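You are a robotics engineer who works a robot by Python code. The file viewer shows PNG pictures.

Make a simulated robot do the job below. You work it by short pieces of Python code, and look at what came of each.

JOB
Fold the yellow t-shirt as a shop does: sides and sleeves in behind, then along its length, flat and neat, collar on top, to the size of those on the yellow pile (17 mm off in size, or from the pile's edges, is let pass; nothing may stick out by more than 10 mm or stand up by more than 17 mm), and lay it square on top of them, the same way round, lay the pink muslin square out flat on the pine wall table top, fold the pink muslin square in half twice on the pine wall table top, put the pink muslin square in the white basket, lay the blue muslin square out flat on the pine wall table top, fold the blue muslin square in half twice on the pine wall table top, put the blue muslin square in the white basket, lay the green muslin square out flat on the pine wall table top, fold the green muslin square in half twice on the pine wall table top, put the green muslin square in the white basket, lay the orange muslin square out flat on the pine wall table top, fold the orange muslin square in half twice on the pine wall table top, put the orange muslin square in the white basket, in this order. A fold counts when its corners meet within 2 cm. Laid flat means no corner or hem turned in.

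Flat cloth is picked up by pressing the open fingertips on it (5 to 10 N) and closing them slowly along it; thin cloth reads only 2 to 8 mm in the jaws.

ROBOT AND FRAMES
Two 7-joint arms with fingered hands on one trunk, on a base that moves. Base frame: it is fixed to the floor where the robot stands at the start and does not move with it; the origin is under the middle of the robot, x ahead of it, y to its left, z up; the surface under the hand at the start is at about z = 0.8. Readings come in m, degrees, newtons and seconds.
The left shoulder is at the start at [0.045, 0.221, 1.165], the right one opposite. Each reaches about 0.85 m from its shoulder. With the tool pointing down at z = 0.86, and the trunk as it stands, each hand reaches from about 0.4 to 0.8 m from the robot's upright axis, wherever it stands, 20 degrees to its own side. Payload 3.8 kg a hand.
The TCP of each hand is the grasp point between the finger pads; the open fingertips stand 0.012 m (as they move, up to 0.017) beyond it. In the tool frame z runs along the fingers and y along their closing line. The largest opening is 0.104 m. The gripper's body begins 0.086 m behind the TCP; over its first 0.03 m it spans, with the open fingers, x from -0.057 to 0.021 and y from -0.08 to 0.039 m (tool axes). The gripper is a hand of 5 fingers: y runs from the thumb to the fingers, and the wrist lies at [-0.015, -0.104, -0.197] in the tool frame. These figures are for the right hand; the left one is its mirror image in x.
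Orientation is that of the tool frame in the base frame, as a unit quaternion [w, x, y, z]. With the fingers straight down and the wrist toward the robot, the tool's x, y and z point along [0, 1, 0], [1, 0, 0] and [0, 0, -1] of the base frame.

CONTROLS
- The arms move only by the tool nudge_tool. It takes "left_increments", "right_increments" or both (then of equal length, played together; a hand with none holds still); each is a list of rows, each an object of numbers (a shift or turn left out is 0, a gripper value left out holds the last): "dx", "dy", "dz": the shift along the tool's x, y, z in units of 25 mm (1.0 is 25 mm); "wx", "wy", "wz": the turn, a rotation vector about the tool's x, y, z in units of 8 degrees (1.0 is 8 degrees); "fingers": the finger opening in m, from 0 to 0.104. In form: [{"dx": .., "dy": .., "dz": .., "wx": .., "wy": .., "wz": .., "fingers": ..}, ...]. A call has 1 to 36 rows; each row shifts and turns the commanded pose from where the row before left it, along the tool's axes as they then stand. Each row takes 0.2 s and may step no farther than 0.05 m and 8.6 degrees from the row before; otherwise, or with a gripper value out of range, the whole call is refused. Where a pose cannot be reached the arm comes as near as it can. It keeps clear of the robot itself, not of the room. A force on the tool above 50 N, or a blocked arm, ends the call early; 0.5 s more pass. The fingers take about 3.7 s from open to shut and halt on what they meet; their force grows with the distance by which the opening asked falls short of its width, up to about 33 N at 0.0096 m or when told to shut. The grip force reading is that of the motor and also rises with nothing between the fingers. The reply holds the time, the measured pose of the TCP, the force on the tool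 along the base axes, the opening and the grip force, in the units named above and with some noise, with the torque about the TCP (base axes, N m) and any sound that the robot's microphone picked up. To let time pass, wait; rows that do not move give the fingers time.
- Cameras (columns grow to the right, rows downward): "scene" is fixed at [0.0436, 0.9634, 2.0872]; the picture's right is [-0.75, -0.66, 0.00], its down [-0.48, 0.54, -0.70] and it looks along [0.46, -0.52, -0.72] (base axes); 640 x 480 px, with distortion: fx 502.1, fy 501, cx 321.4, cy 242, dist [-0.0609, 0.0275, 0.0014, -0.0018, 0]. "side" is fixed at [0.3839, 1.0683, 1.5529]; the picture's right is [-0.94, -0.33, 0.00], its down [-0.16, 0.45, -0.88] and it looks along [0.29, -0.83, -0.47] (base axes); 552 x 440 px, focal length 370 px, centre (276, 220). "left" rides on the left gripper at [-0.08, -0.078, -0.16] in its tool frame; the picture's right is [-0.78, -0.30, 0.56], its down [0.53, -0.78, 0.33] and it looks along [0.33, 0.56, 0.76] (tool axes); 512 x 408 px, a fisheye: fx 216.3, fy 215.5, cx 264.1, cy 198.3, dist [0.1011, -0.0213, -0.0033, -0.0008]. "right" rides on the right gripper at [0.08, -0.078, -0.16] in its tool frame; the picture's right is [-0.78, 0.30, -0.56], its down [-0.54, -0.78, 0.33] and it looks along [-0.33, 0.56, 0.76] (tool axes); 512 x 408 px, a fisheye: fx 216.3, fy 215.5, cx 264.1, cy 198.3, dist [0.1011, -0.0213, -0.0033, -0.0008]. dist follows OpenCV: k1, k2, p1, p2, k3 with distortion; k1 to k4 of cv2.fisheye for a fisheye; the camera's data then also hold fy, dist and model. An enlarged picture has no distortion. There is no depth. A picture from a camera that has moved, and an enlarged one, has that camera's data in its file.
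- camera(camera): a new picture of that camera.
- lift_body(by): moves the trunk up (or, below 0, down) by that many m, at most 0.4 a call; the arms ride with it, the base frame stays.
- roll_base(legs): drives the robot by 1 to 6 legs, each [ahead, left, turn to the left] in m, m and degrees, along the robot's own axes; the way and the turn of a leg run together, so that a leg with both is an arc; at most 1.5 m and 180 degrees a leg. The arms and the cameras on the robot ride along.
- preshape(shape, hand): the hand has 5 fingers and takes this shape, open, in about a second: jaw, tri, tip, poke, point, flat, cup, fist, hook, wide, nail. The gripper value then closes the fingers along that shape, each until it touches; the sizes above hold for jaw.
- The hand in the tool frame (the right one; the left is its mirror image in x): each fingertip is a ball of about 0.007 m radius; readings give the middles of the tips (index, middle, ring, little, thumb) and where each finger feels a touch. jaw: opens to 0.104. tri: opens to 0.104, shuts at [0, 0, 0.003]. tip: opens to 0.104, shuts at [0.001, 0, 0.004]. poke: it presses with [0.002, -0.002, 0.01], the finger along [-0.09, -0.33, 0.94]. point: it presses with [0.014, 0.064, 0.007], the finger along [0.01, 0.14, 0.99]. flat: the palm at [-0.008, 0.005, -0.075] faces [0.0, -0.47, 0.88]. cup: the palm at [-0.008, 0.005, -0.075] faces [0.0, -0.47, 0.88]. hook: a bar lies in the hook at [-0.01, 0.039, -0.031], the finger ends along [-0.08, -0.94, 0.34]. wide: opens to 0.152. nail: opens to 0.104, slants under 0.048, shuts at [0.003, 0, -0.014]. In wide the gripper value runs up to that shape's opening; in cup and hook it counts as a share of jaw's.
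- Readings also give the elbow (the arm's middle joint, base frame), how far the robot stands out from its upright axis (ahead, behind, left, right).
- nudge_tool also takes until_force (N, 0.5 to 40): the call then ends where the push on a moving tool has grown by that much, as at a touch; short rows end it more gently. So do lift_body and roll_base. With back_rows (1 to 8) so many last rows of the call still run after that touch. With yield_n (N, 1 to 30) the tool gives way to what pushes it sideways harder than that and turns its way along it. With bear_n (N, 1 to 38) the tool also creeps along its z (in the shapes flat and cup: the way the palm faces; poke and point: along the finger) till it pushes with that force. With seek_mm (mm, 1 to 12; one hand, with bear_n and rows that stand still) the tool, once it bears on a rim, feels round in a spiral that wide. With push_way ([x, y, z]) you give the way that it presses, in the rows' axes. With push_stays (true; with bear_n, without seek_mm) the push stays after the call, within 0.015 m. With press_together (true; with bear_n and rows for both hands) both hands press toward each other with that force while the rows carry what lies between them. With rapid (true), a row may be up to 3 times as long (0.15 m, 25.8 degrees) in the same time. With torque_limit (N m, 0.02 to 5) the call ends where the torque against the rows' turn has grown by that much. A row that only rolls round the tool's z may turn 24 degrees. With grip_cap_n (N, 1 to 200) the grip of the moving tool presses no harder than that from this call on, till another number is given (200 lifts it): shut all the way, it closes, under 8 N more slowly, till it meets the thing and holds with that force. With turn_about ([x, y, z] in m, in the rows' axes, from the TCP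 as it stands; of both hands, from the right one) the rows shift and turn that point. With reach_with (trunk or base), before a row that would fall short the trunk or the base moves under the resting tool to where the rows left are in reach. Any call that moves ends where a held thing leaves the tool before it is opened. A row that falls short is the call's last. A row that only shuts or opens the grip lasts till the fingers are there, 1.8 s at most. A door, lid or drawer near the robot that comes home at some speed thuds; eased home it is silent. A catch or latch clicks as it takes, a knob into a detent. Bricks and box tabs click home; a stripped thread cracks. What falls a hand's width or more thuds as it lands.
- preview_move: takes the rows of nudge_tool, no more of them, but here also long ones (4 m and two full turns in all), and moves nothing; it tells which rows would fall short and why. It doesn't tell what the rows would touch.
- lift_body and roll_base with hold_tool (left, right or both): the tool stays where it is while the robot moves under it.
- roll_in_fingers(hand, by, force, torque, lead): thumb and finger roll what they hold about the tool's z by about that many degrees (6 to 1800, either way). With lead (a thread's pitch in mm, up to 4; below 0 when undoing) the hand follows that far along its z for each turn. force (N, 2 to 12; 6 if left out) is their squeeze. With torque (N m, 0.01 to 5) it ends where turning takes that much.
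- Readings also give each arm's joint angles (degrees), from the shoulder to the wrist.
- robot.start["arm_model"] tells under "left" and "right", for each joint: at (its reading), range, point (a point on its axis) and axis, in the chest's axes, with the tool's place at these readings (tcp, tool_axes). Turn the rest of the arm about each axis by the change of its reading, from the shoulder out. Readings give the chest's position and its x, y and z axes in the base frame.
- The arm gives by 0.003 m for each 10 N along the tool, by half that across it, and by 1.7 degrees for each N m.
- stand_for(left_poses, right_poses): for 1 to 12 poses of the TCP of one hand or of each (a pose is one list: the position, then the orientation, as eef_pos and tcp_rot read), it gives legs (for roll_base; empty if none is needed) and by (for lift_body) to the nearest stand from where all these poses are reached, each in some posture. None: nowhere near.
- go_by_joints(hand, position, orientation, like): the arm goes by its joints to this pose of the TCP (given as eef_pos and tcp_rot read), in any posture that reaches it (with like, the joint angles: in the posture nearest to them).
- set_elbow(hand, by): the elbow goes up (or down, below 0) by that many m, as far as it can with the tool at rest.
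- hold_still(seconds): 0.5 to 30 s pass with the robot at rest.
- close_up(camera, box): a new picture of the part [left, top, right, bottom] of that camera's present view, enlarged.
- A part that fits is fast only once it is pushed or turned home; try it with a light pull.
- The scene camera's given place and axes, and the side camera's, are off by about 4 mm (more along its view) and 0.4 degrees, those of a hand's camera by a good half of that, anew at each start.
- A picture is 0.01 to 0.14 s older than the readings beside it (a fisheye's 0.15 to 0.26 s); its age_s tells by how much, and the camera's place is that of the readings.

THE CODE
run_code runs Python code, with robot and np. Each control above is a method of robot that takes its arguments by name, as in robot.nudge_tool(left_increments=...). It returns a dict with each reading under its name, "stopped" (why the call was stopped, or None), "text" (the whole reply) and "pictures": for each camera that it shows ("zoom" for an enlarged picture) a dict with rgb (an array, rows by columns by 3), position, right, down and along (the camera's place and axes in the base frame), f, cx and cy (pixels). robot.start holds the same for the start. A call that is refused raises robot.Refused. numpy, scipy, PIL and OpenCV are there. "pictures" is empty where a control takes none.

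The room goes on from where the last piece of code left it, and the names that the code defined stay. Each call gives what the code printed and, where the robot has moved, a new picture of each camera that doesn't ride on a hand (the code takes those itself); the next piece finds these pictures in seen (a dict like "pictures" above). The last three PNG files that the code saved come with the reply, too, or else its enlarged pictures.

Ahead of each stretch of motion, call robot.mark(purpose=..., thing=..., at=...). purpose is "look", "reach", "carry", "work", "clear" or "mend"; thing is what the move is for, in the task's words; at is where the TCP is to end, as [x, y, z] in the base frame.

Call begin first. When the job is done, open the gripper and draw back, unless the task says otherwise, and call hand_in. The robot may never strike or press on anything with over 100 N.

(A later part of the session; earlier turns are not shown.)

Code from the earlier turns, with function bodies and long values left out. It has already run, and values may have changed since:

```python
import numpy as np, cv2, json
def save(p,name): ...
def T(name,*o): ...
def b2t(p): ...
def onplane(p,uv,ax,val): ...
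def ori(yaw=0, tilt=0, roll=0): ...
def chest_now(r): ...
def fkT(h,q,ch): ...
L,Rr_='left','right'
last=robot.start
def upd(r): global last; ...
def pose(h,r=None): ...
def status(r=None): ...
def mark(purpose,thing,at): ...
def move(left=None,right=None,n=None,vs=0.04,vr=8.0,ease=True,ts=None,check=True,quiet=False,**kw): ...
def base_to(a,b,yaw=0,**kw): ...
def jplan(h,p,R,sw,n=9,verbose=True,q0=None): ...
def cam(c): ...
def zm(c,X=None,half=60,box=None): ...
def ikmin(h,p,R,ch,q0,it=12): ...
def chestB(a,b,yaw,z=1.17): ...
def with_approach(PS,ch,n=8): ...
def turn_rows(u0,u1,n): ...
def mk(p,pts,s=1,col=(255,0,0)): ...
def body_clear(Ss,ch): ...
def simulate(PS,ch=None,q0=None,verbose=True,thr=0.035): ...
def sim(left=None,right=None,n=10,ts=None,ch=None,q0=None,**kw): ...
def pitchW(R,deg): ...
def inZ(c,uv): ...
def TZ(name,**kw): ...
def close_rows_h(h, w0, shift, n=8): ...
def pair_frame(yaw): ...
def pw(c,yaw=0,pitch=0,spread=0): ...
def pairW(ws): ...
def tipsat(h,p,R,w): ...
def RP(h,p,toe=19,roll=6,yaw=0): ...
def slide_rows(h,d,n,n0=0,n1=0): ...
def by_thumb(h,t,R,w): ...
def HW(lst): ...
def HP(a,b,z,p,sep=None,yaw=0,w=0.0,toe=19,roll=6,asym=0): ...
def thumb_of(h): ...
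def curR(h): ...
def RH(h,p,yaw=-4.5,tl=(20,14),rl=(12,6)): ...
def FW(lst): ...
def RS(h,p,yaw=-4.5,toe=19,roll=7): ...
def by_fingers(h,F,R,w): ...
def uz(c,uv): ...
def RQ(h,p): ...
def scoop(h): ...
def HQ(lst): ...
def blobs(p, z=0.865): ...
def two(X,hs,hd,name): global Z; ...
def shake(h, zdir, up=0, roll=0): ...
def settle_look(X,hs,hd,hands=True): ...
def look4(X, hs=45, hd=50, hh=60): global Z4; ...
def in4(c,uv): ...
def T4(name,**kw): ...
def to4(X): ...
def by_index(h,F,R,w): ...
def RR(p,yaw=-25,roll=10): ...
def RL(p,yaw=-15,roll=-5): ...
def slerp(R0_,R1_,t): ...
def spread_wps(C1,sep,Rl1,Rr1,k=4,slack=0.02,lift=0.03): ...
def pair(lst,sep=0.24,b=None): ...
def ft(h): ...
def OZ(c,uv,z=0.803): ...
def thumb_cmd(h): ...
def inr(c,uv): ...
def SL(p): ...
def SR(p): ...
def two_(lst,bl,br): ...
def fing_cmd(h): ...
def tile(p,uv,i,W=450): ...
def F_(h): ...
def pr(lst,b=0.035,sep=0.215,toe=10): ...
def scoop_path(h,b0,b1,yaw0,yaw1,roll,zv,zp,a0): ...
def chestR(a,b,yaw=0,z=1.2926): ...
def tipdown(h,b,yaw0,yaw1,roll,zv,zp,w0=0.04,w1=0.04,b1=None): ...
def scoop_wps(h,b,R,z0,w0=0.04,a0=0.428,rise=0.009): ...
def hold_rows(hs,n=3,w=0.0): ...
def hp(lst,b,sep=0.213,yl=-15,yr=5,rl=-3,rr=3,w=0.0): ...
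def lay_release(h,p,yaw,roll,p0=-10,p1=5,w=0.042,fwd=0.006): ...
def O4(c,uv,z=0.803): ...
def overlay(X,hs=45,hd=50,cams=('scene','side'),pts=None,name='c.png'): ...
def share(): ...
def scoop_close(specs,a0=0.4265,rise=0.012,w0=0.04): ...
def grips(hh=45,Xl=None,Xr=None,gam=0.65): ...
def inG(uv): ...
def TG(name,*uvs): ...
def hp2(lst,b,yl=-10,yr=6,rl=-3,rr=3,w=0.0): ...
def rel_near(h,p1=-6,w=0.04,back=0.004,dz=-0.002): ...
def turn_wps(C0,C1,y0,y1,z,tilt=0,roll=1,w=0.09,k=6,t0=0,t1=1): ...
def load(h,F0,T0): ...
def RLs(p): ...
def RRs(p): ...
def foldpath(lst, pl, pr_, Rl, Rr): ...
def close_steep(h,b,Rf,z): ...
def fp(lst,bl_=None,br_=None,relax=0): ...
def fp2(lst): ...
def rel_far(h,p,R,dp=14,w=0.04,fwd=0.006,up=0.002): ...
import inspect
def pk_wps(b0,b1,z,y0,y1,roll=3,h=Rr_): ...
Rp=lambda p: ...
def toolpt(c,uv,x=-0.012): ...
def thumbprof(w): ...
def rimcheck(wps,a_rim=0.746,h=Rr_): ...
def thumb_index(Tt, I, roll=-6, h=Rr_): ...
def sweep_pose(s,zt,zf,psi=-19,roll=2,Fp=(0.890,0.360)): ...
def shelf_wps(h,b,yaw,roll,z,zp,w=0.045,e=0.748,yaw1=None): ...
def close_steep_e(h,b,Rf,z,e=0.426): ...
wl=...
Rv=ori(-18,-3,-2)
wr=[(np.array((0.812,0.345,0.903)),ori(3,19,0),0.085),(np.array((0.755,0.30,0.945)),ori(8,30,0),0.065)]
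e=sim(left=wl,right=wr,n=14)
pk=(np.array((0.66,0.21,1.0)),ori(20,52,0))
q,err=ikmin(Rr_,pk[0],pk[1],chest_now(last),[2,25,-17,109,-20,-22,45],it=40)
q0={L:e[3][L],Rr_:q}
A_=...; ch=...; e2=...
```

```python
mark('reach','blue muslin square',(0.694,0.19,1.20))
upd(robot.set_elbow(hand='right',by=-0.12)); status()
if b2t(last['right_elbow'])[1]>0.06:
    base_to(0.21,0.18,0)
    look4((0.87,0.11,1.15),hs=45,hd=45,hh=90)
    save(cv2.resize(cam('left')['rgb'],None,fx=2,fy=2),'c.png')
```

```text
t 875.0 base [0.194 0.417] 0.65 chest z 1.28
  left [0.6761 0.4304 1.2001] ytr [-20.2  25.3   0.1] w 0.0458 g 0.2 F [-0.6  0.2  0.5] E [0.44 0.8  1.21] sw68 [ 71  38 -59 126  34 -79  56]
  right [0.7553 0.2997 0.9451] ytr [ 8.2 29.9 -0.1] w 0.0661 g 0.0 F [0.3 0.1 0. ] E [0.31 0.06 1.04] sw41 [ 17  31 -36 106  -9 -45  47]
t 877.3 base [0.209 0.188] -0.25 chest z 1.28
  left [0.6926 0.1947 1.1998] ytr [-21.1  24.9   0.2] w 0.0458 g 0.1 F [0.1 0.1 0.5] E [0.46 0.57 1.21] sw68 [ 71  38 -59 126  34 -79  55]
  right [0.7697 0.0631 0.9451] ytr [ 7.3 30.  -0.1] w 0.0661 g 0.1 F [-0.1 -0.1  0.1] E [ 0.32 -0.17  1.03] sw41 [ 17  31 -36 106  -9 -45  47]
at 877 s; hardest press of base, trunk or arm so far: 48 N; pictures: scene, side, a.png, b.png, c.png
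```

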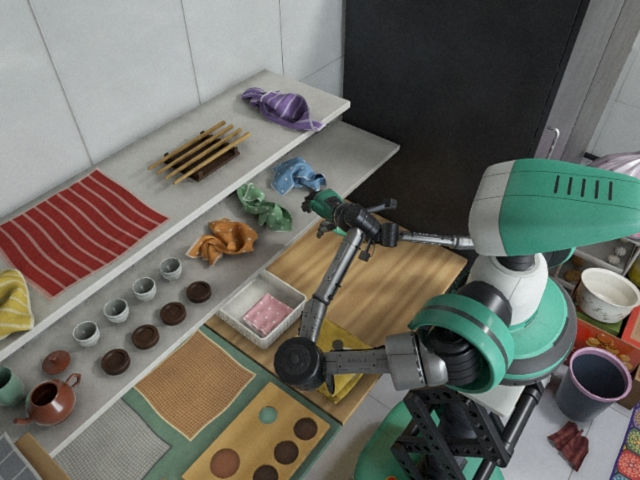

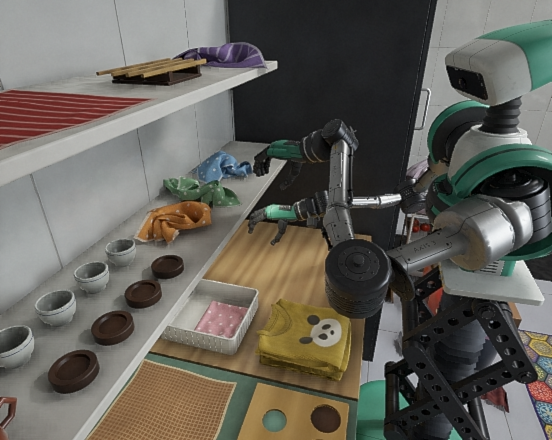

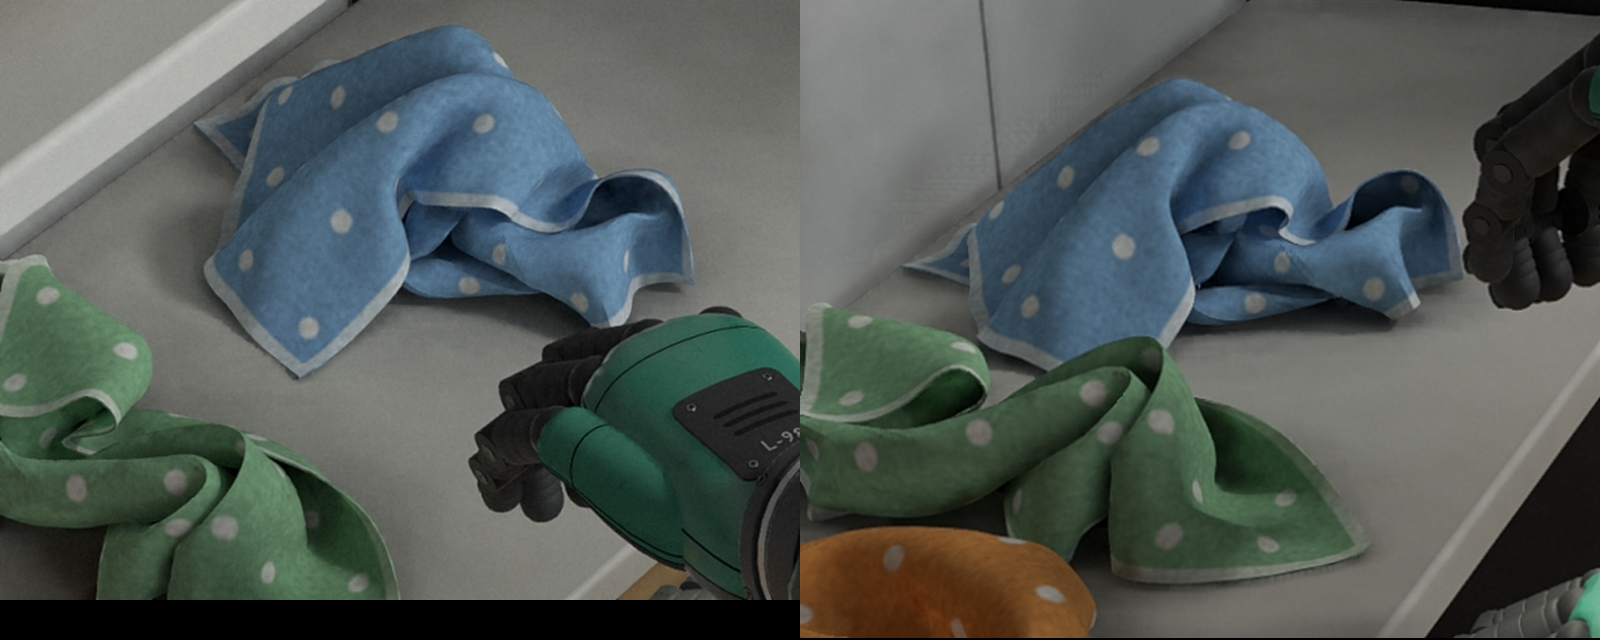

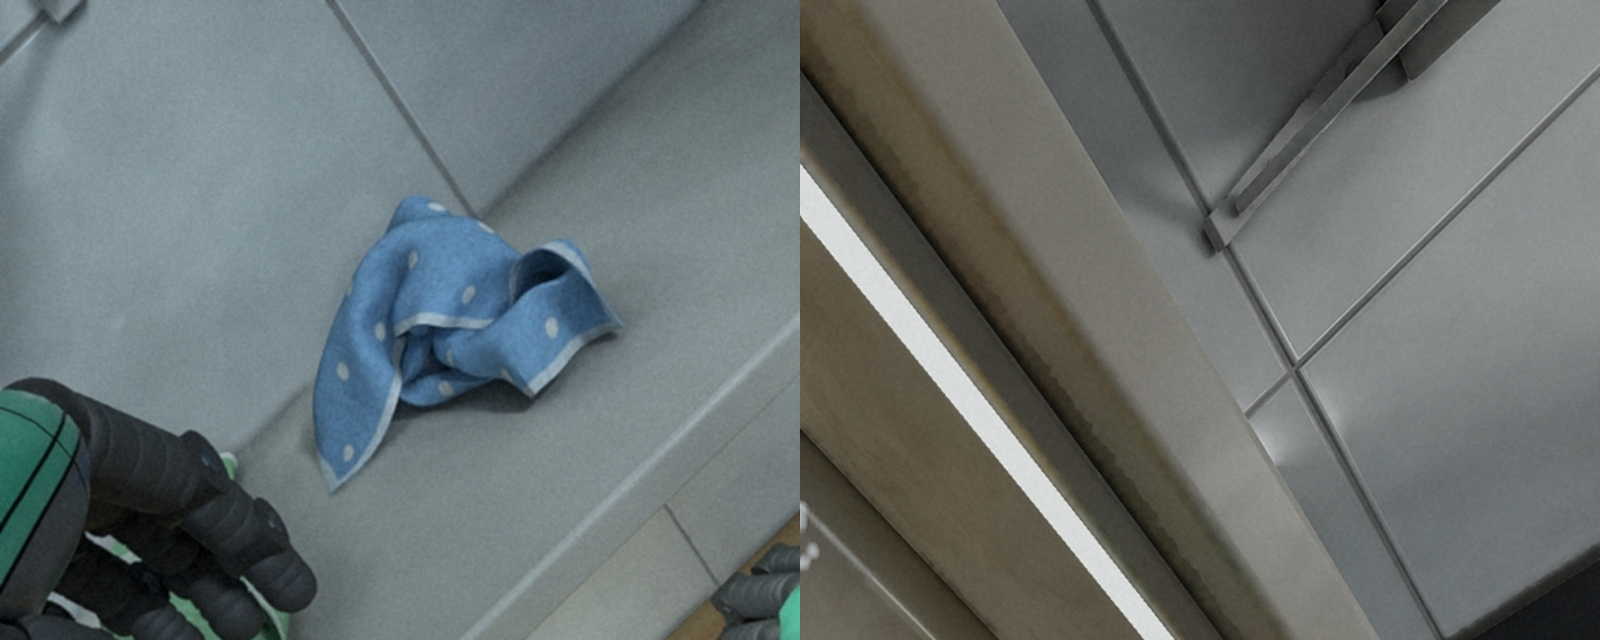

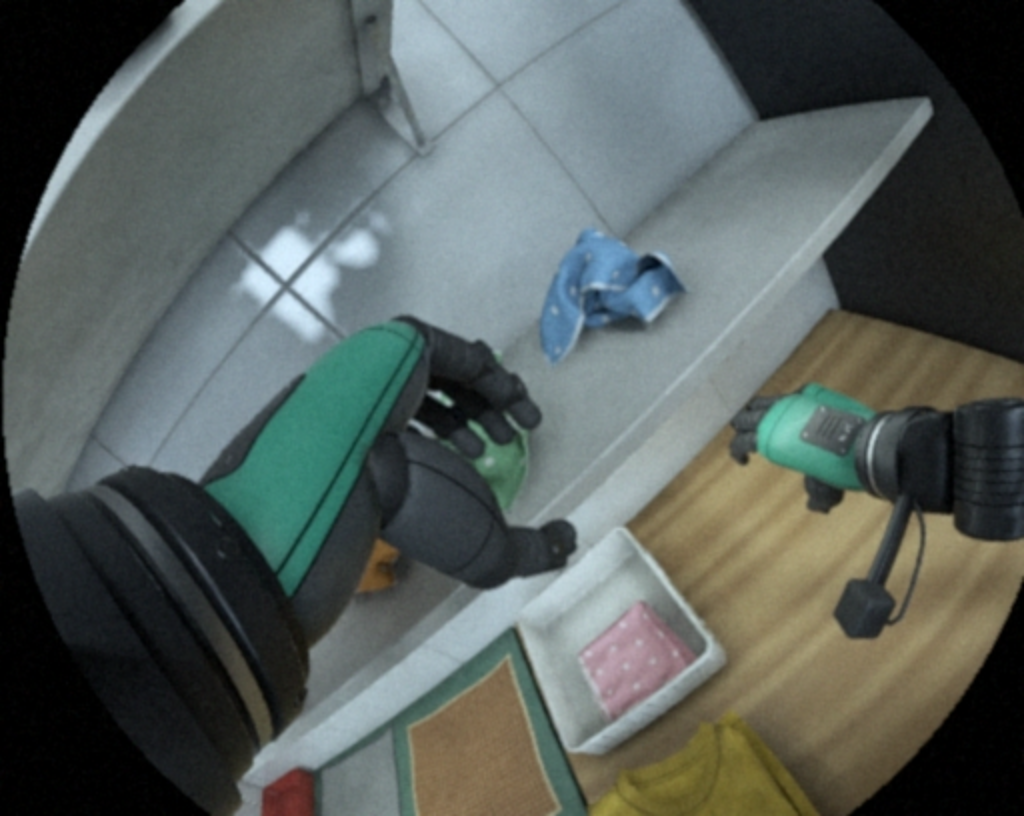

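```python
Pc=T4('P',scene=(298,379),left=(334,492)); T4('P near hem',scene=(409,263),side=(1195,288),left=(398,378)); T4('P left hem',scene=(205,266),side=(978,337)); T4('Q',scene=(694,283),side=(1463,281),left=(623,326))
T4('dot',scene=(308,327),left=(348,453)); T4('dot2',scene=(341,221),side=(1123,246),left=(343,371))
pl_=cam('left'); pr_=cam('right')
X=T('bracket foot',(pl_,(212,75)),in4('right',(1218,245)))
save(np.hstack([cv2.resize(zm('left',box=[130,0,290,128])['rgb'],(800,640)),cv2.resize(pr_['rgb'],(803,640))]),'a.png')
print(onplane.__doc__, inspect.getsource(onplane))
```

```text
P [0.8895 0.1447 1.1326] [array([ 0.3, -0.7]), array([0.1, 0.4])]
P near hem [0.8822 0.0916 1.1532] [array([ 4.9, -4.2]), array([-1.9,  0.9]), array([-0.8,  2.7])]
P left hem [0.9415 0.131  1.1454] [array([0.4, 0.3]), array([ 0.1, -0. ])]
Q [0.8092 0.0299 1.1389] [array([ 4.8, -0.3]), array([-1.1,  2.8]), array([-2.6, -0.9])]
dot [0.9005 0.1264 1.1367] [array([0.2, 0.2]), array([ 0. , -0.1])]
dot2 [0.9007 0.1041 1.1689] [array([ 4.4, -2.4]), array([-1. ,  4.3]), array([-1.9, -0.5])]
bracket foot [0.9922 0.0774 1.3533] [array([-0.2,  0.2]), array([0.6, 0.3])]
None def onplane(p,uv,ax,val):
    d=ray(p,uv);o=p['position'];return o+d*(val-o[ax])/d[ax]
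at 877 s; hardest press of base, trunk or arm so far: 48 N; pictures: a.png
```

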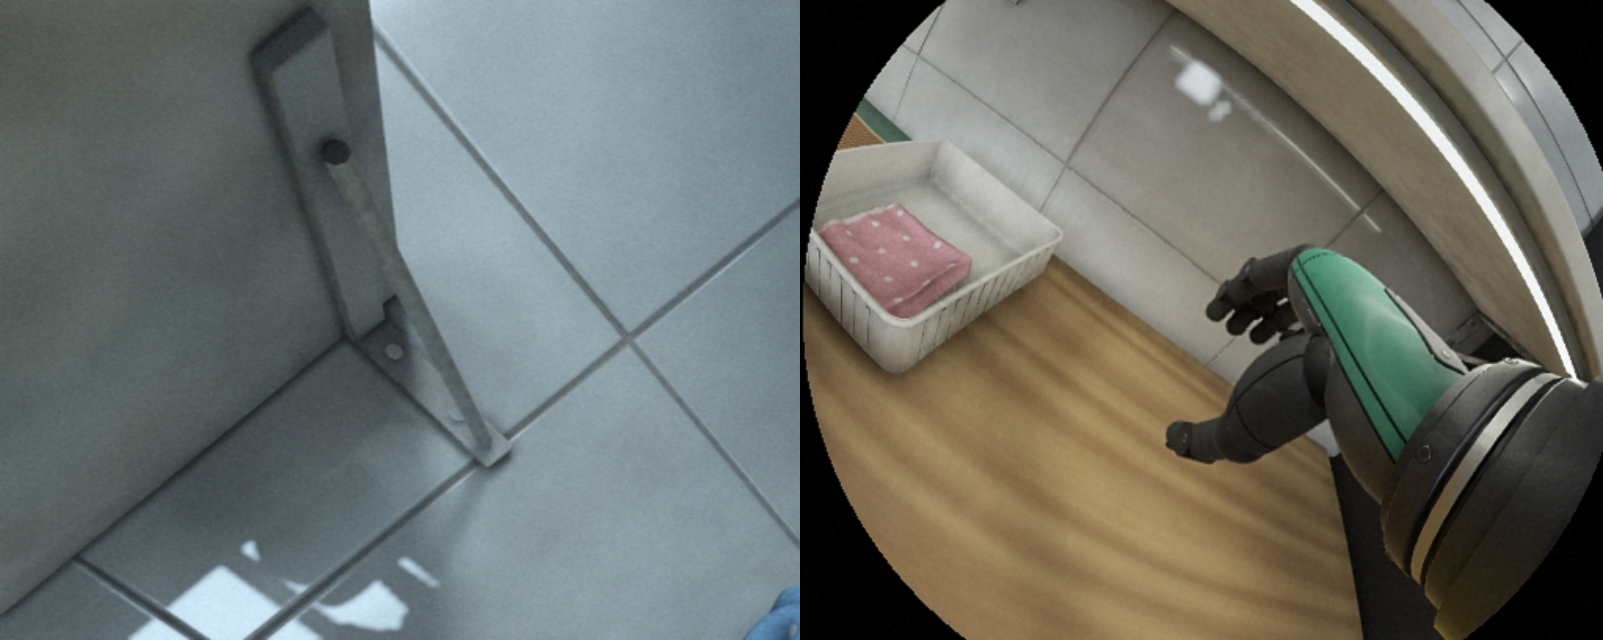

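```python
print(onplane(zm('left',box=[130,0,290,128]),(345*512/800,345*512/800),0,1.0))
A_=[by_fingers(L,(0.79,0.155,1.205),ori(-22,17,-1),0.045),by_fingers(L,(0.86,0.135,1.195),ori(-22,10,-2),0.045),by_fingers(L,(0.896,0.128,1.184),ori(-22,6,-2),0.045)]
wr=[(np.array((0.73,0.0,0.955)),ori(6,38,0),0.056),(np.array((0.69,-0.05,0.975)),ori(5,48,0),0.048)]
e=sim(left=A_,right=wr,n=11); print(e[2][('right','fridge')])
if e[2][('right','fridge')][0]>0.025:
    mark('reach','blue muslin square',A_[-1][0])
    r=move(left=A_,right=wr,n=11)
    look4((0.89,0.125,1.15),hs=30,hd=30,hh=50)
```

```text
[1.     0.0612 1.4567]
err {'left': 0, 'right': 0} arm-arm (0.216, 'palm', 'cam', 0) {('left', 'shelf2'): (0.017, 'wrist', 8)}
   left [ 87.   5. -61.  55.  53. -70.  24.] sw62 E [0.52 0.41 1.27]
   right [-19.  34.  -7. 122. -38. -19.  67.] sw42 E [ 0.17 -0.19  1.04]
(0.041, 'elbow', 2)
t 880.7 base [0.209 0.188] -0.25 chest z 1.28
  left [0.8685 0.1409 1.1851] ytr [-21.9   6.3  -2.3] w 0.0458 g 0.0 F [0.3 0.1 0.5] E [0.52 0.41 1.27] sw62 [ 86   5 -60  55  53 -70  24]
  right [ 0.6892 -0.0489  0.9757] ytr [ 5.1 48.   0.1] w 0.0479 g 0.0 F [ 0.   0.  -0.1] E [ 0.16 -0.19  1.04] sw42 [-20  34  -6 122 -37 -18  66]
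at 881 s; hardest press of base, trunk or arm so far: 48 N; pictures: scene, side, a.png, b.png
```

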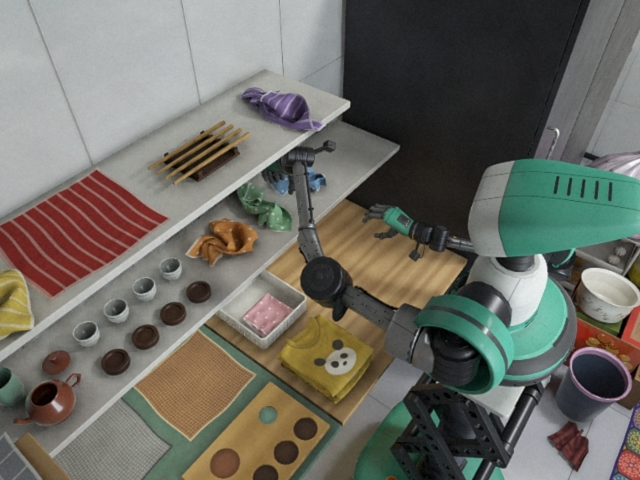

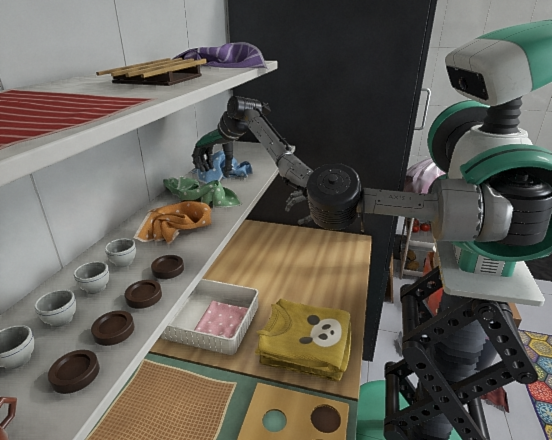

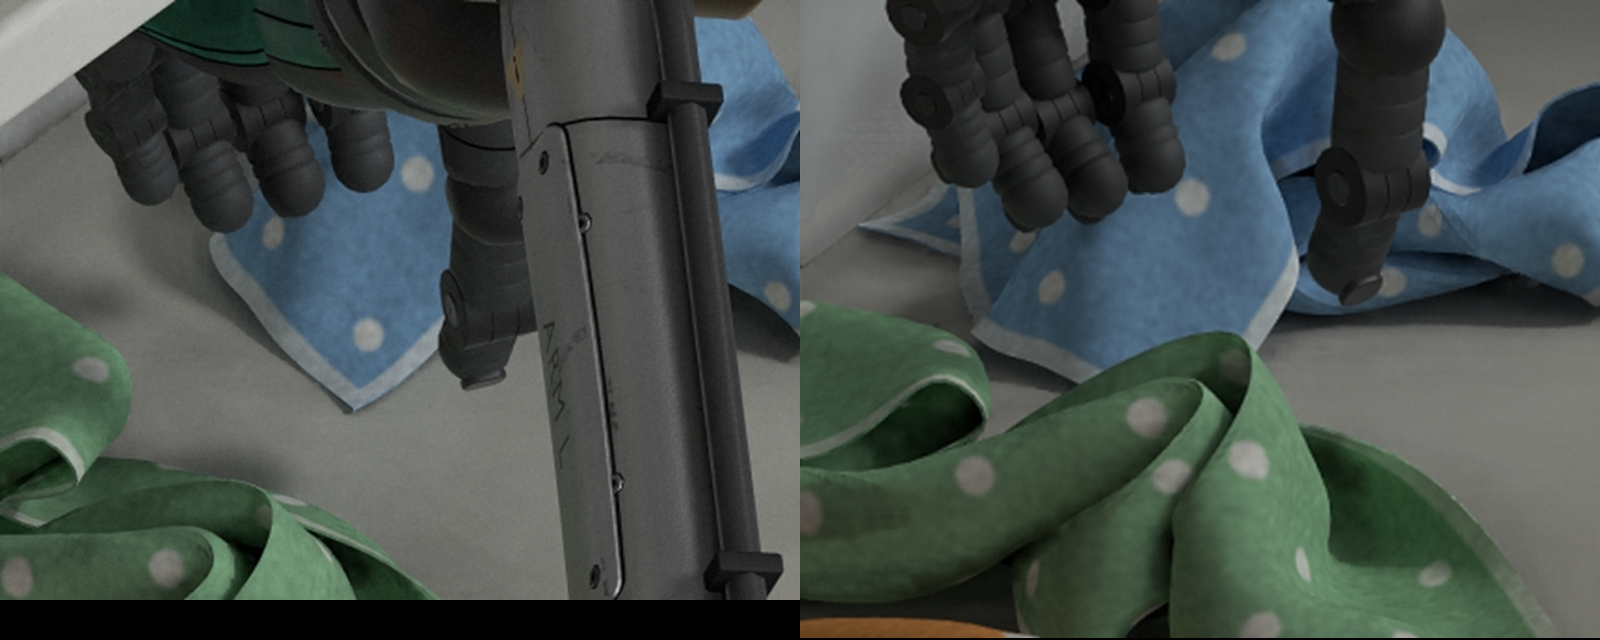

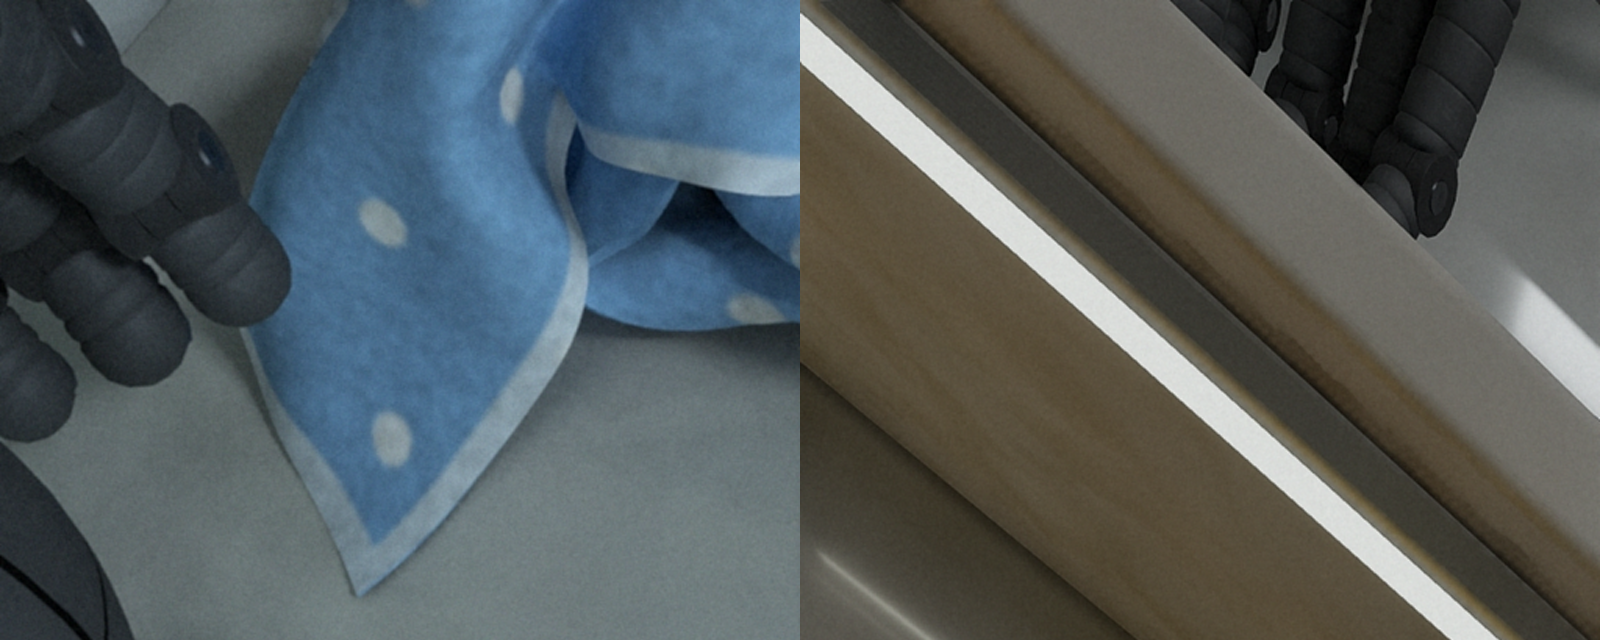

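```python
Pc=T4('P',scene=(352,413),left=(358,598)); T4('near hem',side=(1298,275),left=(588,280)); T4('dot',scene=(368,335),left=(391,438)); T4('dot2',scene=(416,173),side=(1191,197),left=(383,223))
T4('idx',scene=(360,160),side=(1152,160),left=(232,270)); T4('mid',scene=(293,185),side=(1093,188),left=(133,330)); T4('idx lf',scene=(360,160),left=(232,270))
p,R=pose(L); print((np.array(last['left_fingertips'])@R.T+p).round(4))
for z in(1.139,1.142,1.145): O4('left',(358,598),z)
O4('left',(480,465),1.146);O4('left',(270,420),1.143)
```

```text
P [0.8822 0.1508 1.1382] [array([5.1, 4.7]), array([-6.5, -4.7])]
near hem [0.8787 0.096  1.1513] [array([2.8, 1.7]), array([-3.9, -2.5])]
dot [0.8943 0.1311 1.1409] [array([5. , 5.1]), array([-6.5, -4.9])]
dot2 [0.8973 0.1085 1.1714] [array([6.1, 2.3]), array([2.1, 4.1]), array([-11.2,  -6.3])]
idx [0.898  0.1255 1.1859] [array([5.6, 0.9]), array([1. , 4.1]), array([-9.1, -4.6])]
mid [0.905  0.1403 1.1847] [array([3.9, 1.7]), array([1. , 2.8]), array([-6.5, -4.1])]
idx lf [0.8993 0.1251 1.1837] [array([3.3, 4.7]), array([-5.1, -4.9])]
[[0.8938 0.123  1.1844]
 [0.901  0.1398 1.1845]
 [0.9068 0.1545 1.1862]
 [0.9145 0.1697 1.1987]
 [0.8396 0.1523 1.1781]]
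left (358, 598) [0.8797 0.1502 1.139 ]
left (358, 598) [0.8777 0.1495 1.142 ]
left (358, 598) [0.8758 0.1489 1.145 ]
left (480, 465) [0.8746 0.1241 1.146 ]
left (270, 420) [0.9094 0.1418 1.143 ]
at 881 s; hardest press of base, trunk or arm so far: 48 N; pictures: none, as the robot has not moved
```

```python
Rv=ori(-22,-3,-1)
W=[by_fingers(L,(0.900,0.1245,1.168),ori(-22,0,-1),0.045),by_fingers(L,(0.9005,0.124,1.1465),Rv,0.045)]
mark('reach','blue muslin square',W[-1][0]); F0=F_(L); T0=b2t(last['left_ft_torque'])
r=move(left=W,n=6); load(L,F0,T0)
look4((0.89,0.125,1.15),hs=30,hd=30,hh=50)
```

```text
t 882.3 base [0.209 0.188] -0.25 chest z 1.279
  left [0.873  0.1356 1.1522] ytr [-22.3  -3.1  -0.7] w 0.0458 g 0.1 F [0.8 0.  1.2] E [0.52 0.35 1.29] sw66 [ 92  -6 -65  32  61 -70  14]
  right [ 0.6895 -0.049   0.9754] ytr [ 5.1 48.   0.1] w 0.0479 g 0.0 F [-0.  -0.1  0. ] E [ 0.17 -0.19  1.04] sw42 [-20  34  -6 122 -37 -18  66]
left Fz 0.7 load at tool x,y [-0.018 -0.054]
at 882 s; hardest press of base, trunk or arm so far: 48 N; pictures: scene, side, a.png, b.png
```

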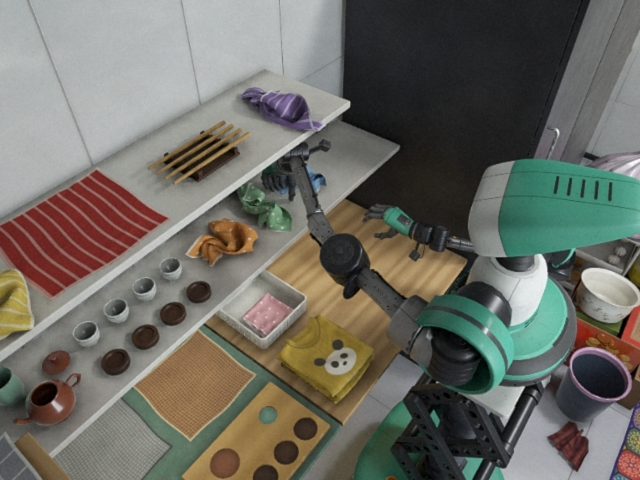

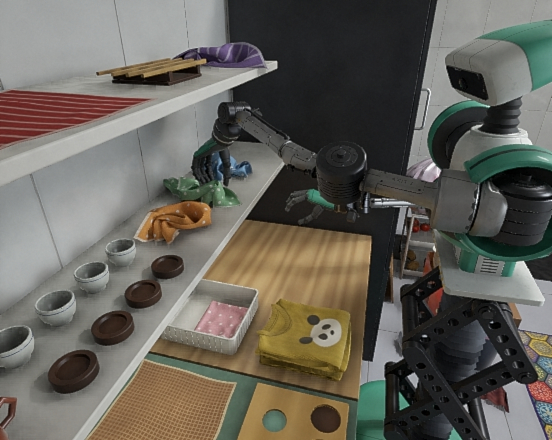

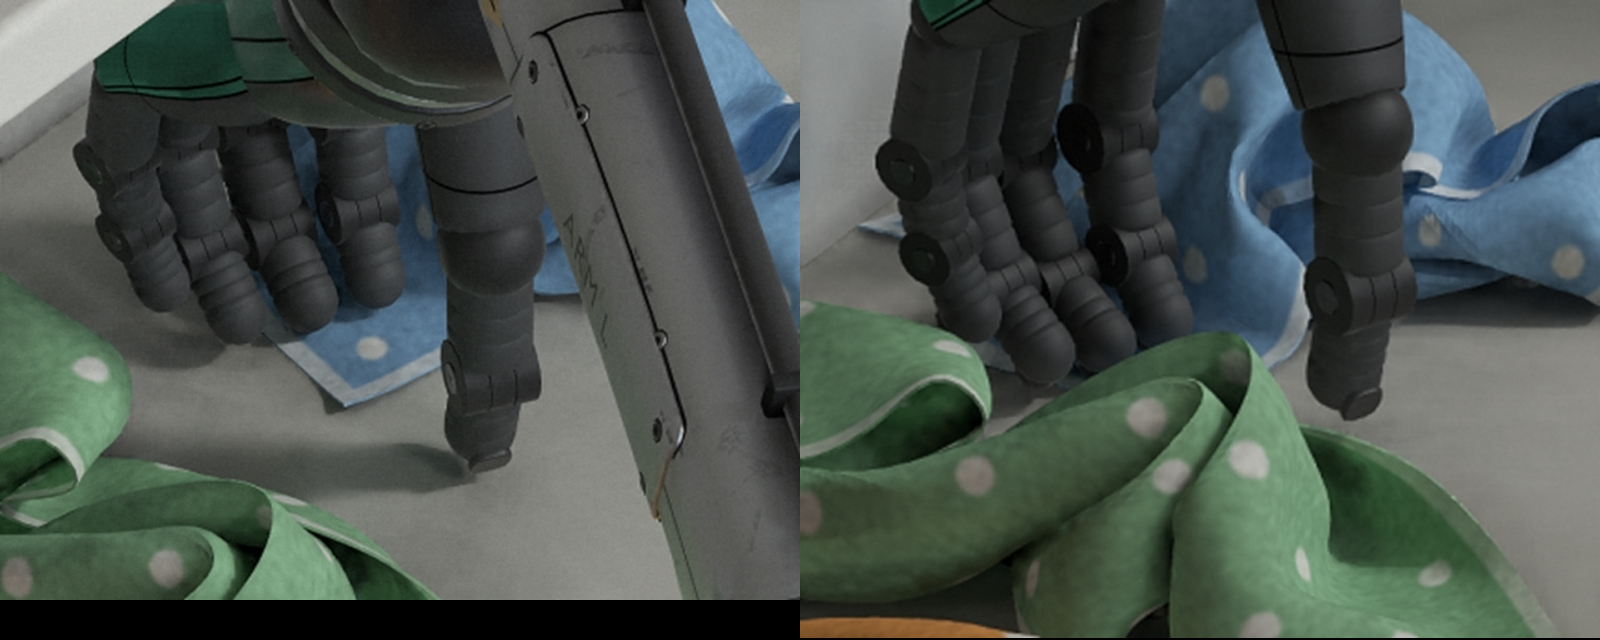

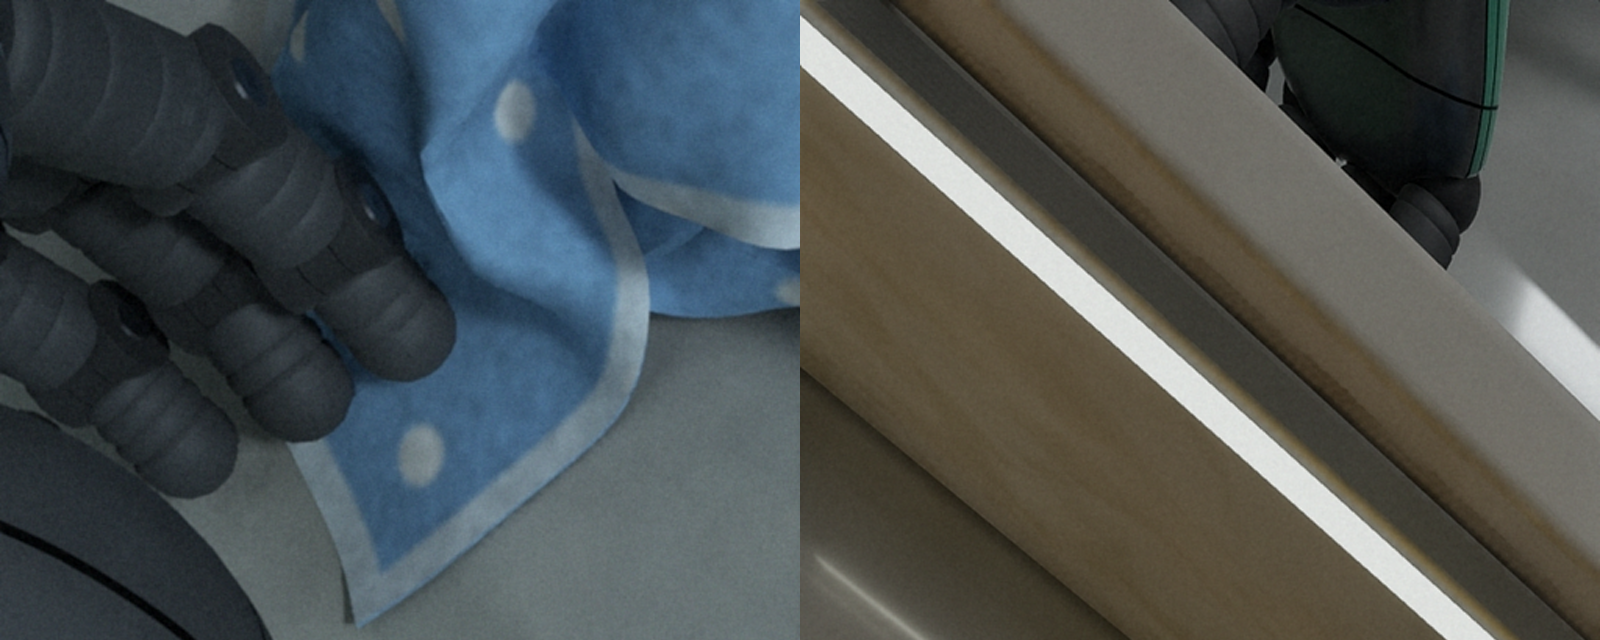

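```python
O4('left',(358,628),1.141);O4('left',(560,490),1.141);O4('left',(620,415),1.141);O4('left',(290,450),1.141);O4('left',(395,320),1.147);O4('left',(295,380),1.147)
W=[by_fingers(L,(0.897,0.124,1.1453),Rv,0.045),by_fingers(L,(0.85,0.124,1.1453),ori(-21,-3,-1),0.045),by_fingers(L,(0.797,0.124,1.1453),ori(-19,-3,-1),0.045)]
mark('work','blue muslin square',W[-1][0])
r=move(left=W,n=12,ts=[0.12,0.55,1],ease=False); load(L,F0,T0)
look4((0.80,0.11,1.15),hs=40,hd=40,hh=70)
```

```text
left (358, 628) [0.8808 0.1517 1.141 ]
left (560, 490) [0.8706 0.1216 1.141 ]
left (620, 415) [0.8705 0.1102 1.141 ]
left (290, 450) [0.9055 0.1427 1.141 ]
left (395, 320) [0.9004 0.1193 1.147 ]
left (295, 380) [0.9073 0.134  1.147 ]
t 885.3 base [0.209 0.188] -0.25 chest z 1.279
  left [0.7697 0.1333 1.1514] ytr [-18.7  -2.9  -0.7] w 0.0455 g 0.1 F [1.1 0.3 3.4] E [0.52 0.45 1.27] sw75 [ 88  13 -72  78  60 -81  44]
  right [ 0.6892 -0.049   0.9755] ytr [ 5.1 48.   0.1] w 0.0479 g 0.1 F [-0.1  0.  -0.1] E [ 0.17 -0.19  1.04] sw42 [-20  34  -6 122 -37 -18  66]
left Fz 2.9 load at tool x,y [0.002 0.021]
at 885 s; hardest press of base, trunk or arm so far: 48 N; pictures: scene, side, a.png, b.png
```

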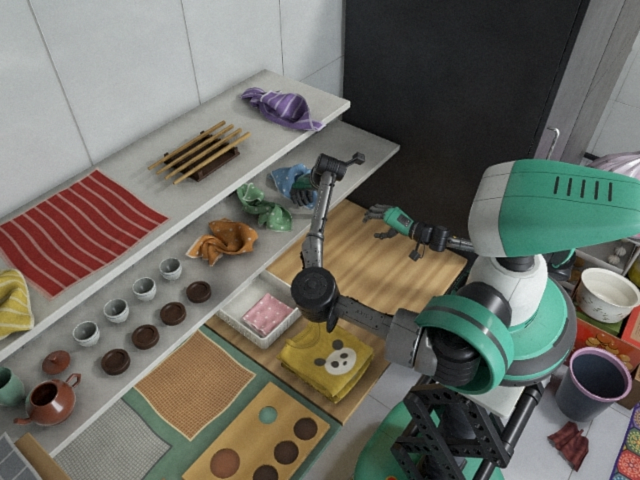

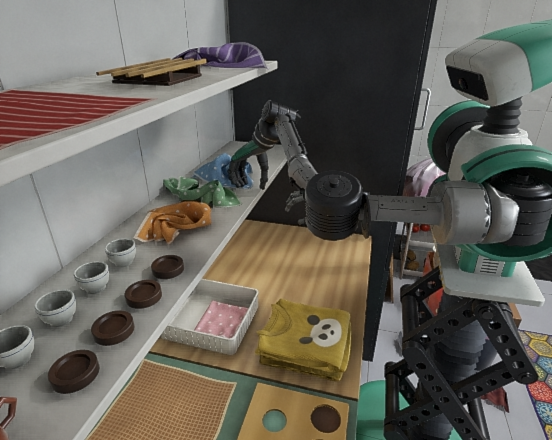

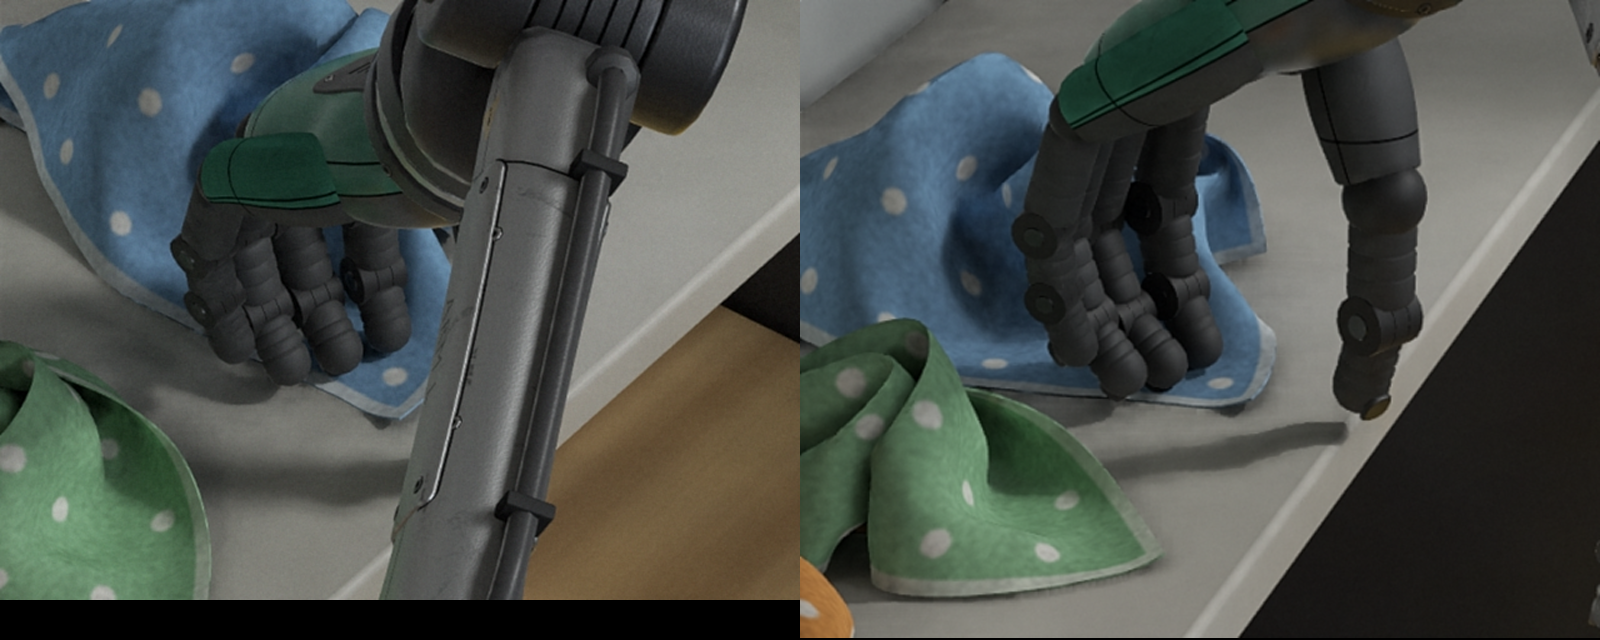

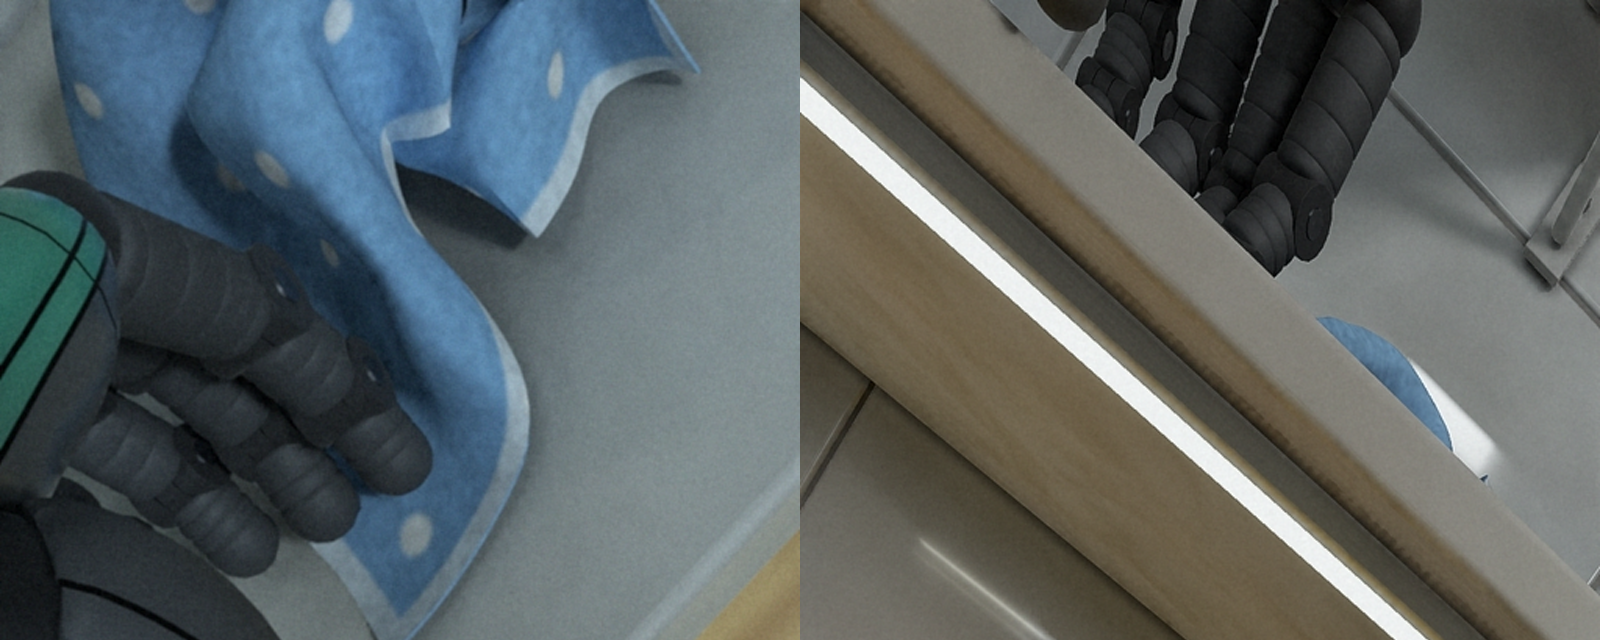

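```python
E1=O4('left',(632,638),1.139);O4('left',(797,478),1.139);O4('left',(510,520),1.142);O4('left',(410,638),1.141)
p,R=pose(L); print((np.array(last['left_fingertips'])@R.T+p).round(4))
```

```text
left (632, 638) [0.7449 0.1119 1.139 ]
left (797, 478) [0.7427 0.0767 1.139 ]
left (510, 520) [0.7731 0.1123 1.142 ]
left (410, 638) [0.7732 0.1394 1.141 ]
[[0.7955 0.117  1.1457]
 [0.8005 0.1347 1.1464]
 [0.8071 0.1489 1.1485]
 [0.8158 0.1635 1.161 ]
 [0.7397 0.1436 1.1494]]
at 885 s; hardest press of base, trunk or arm so far: 48 N; pictures: none, as the robot has not moved
```

```python
W=shelf_wps(L,0.124,-19,-1.5,1.1453,1.1445,e=0.747)[1:]
e=sim(left=W,n=11)
mark('work','blue muslin square',W[-1][0])
r=move(left=W,n=11,ease=False,ts=[0.2,0.47,0.76,1]); load(L,F0,T0)
look4((0.745,0.125,1.14),hs=30,hd=30,hh=50)
```

```text
err {'left': 0} arm-arm (0.11, 'cam', 'cam', 10) {('left', 'shelf'): (0.01, 'knuck', 9)}
   left [ 63.  31. -85. 114. -32. -63.  93.] sw73 E [0.46 0.54 1.15]
t 888.1 base [0.209 0.188] -0.25 chest z 1.279
  left [0.7395 0.1281 1.1296] ytr [-19.2  57.8  -1.9] w 0.0297 g 0.1 F [-0.6 -0.1  0.6] E [0.46 0.54 1.15] sw72 [ 62  31 -84 114 -31 -63  93]
  right [ 0.6894 -0.0489  0.9753] ytr [ 5.1 48.   0.1] w 0.0479 g 0.0 F [ 0.   0.  -0.1] E [ 0.17 -0.19  1.04] sw42 [-20  34  -6 122 -37 -18  66]
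left Fz 0.1 load at tool x,y [ 0.053 -0.017]
at 888 s; hardest press of base, trunk or arm so far: 48 N; pictures: scene, side, a.png, b.png
```

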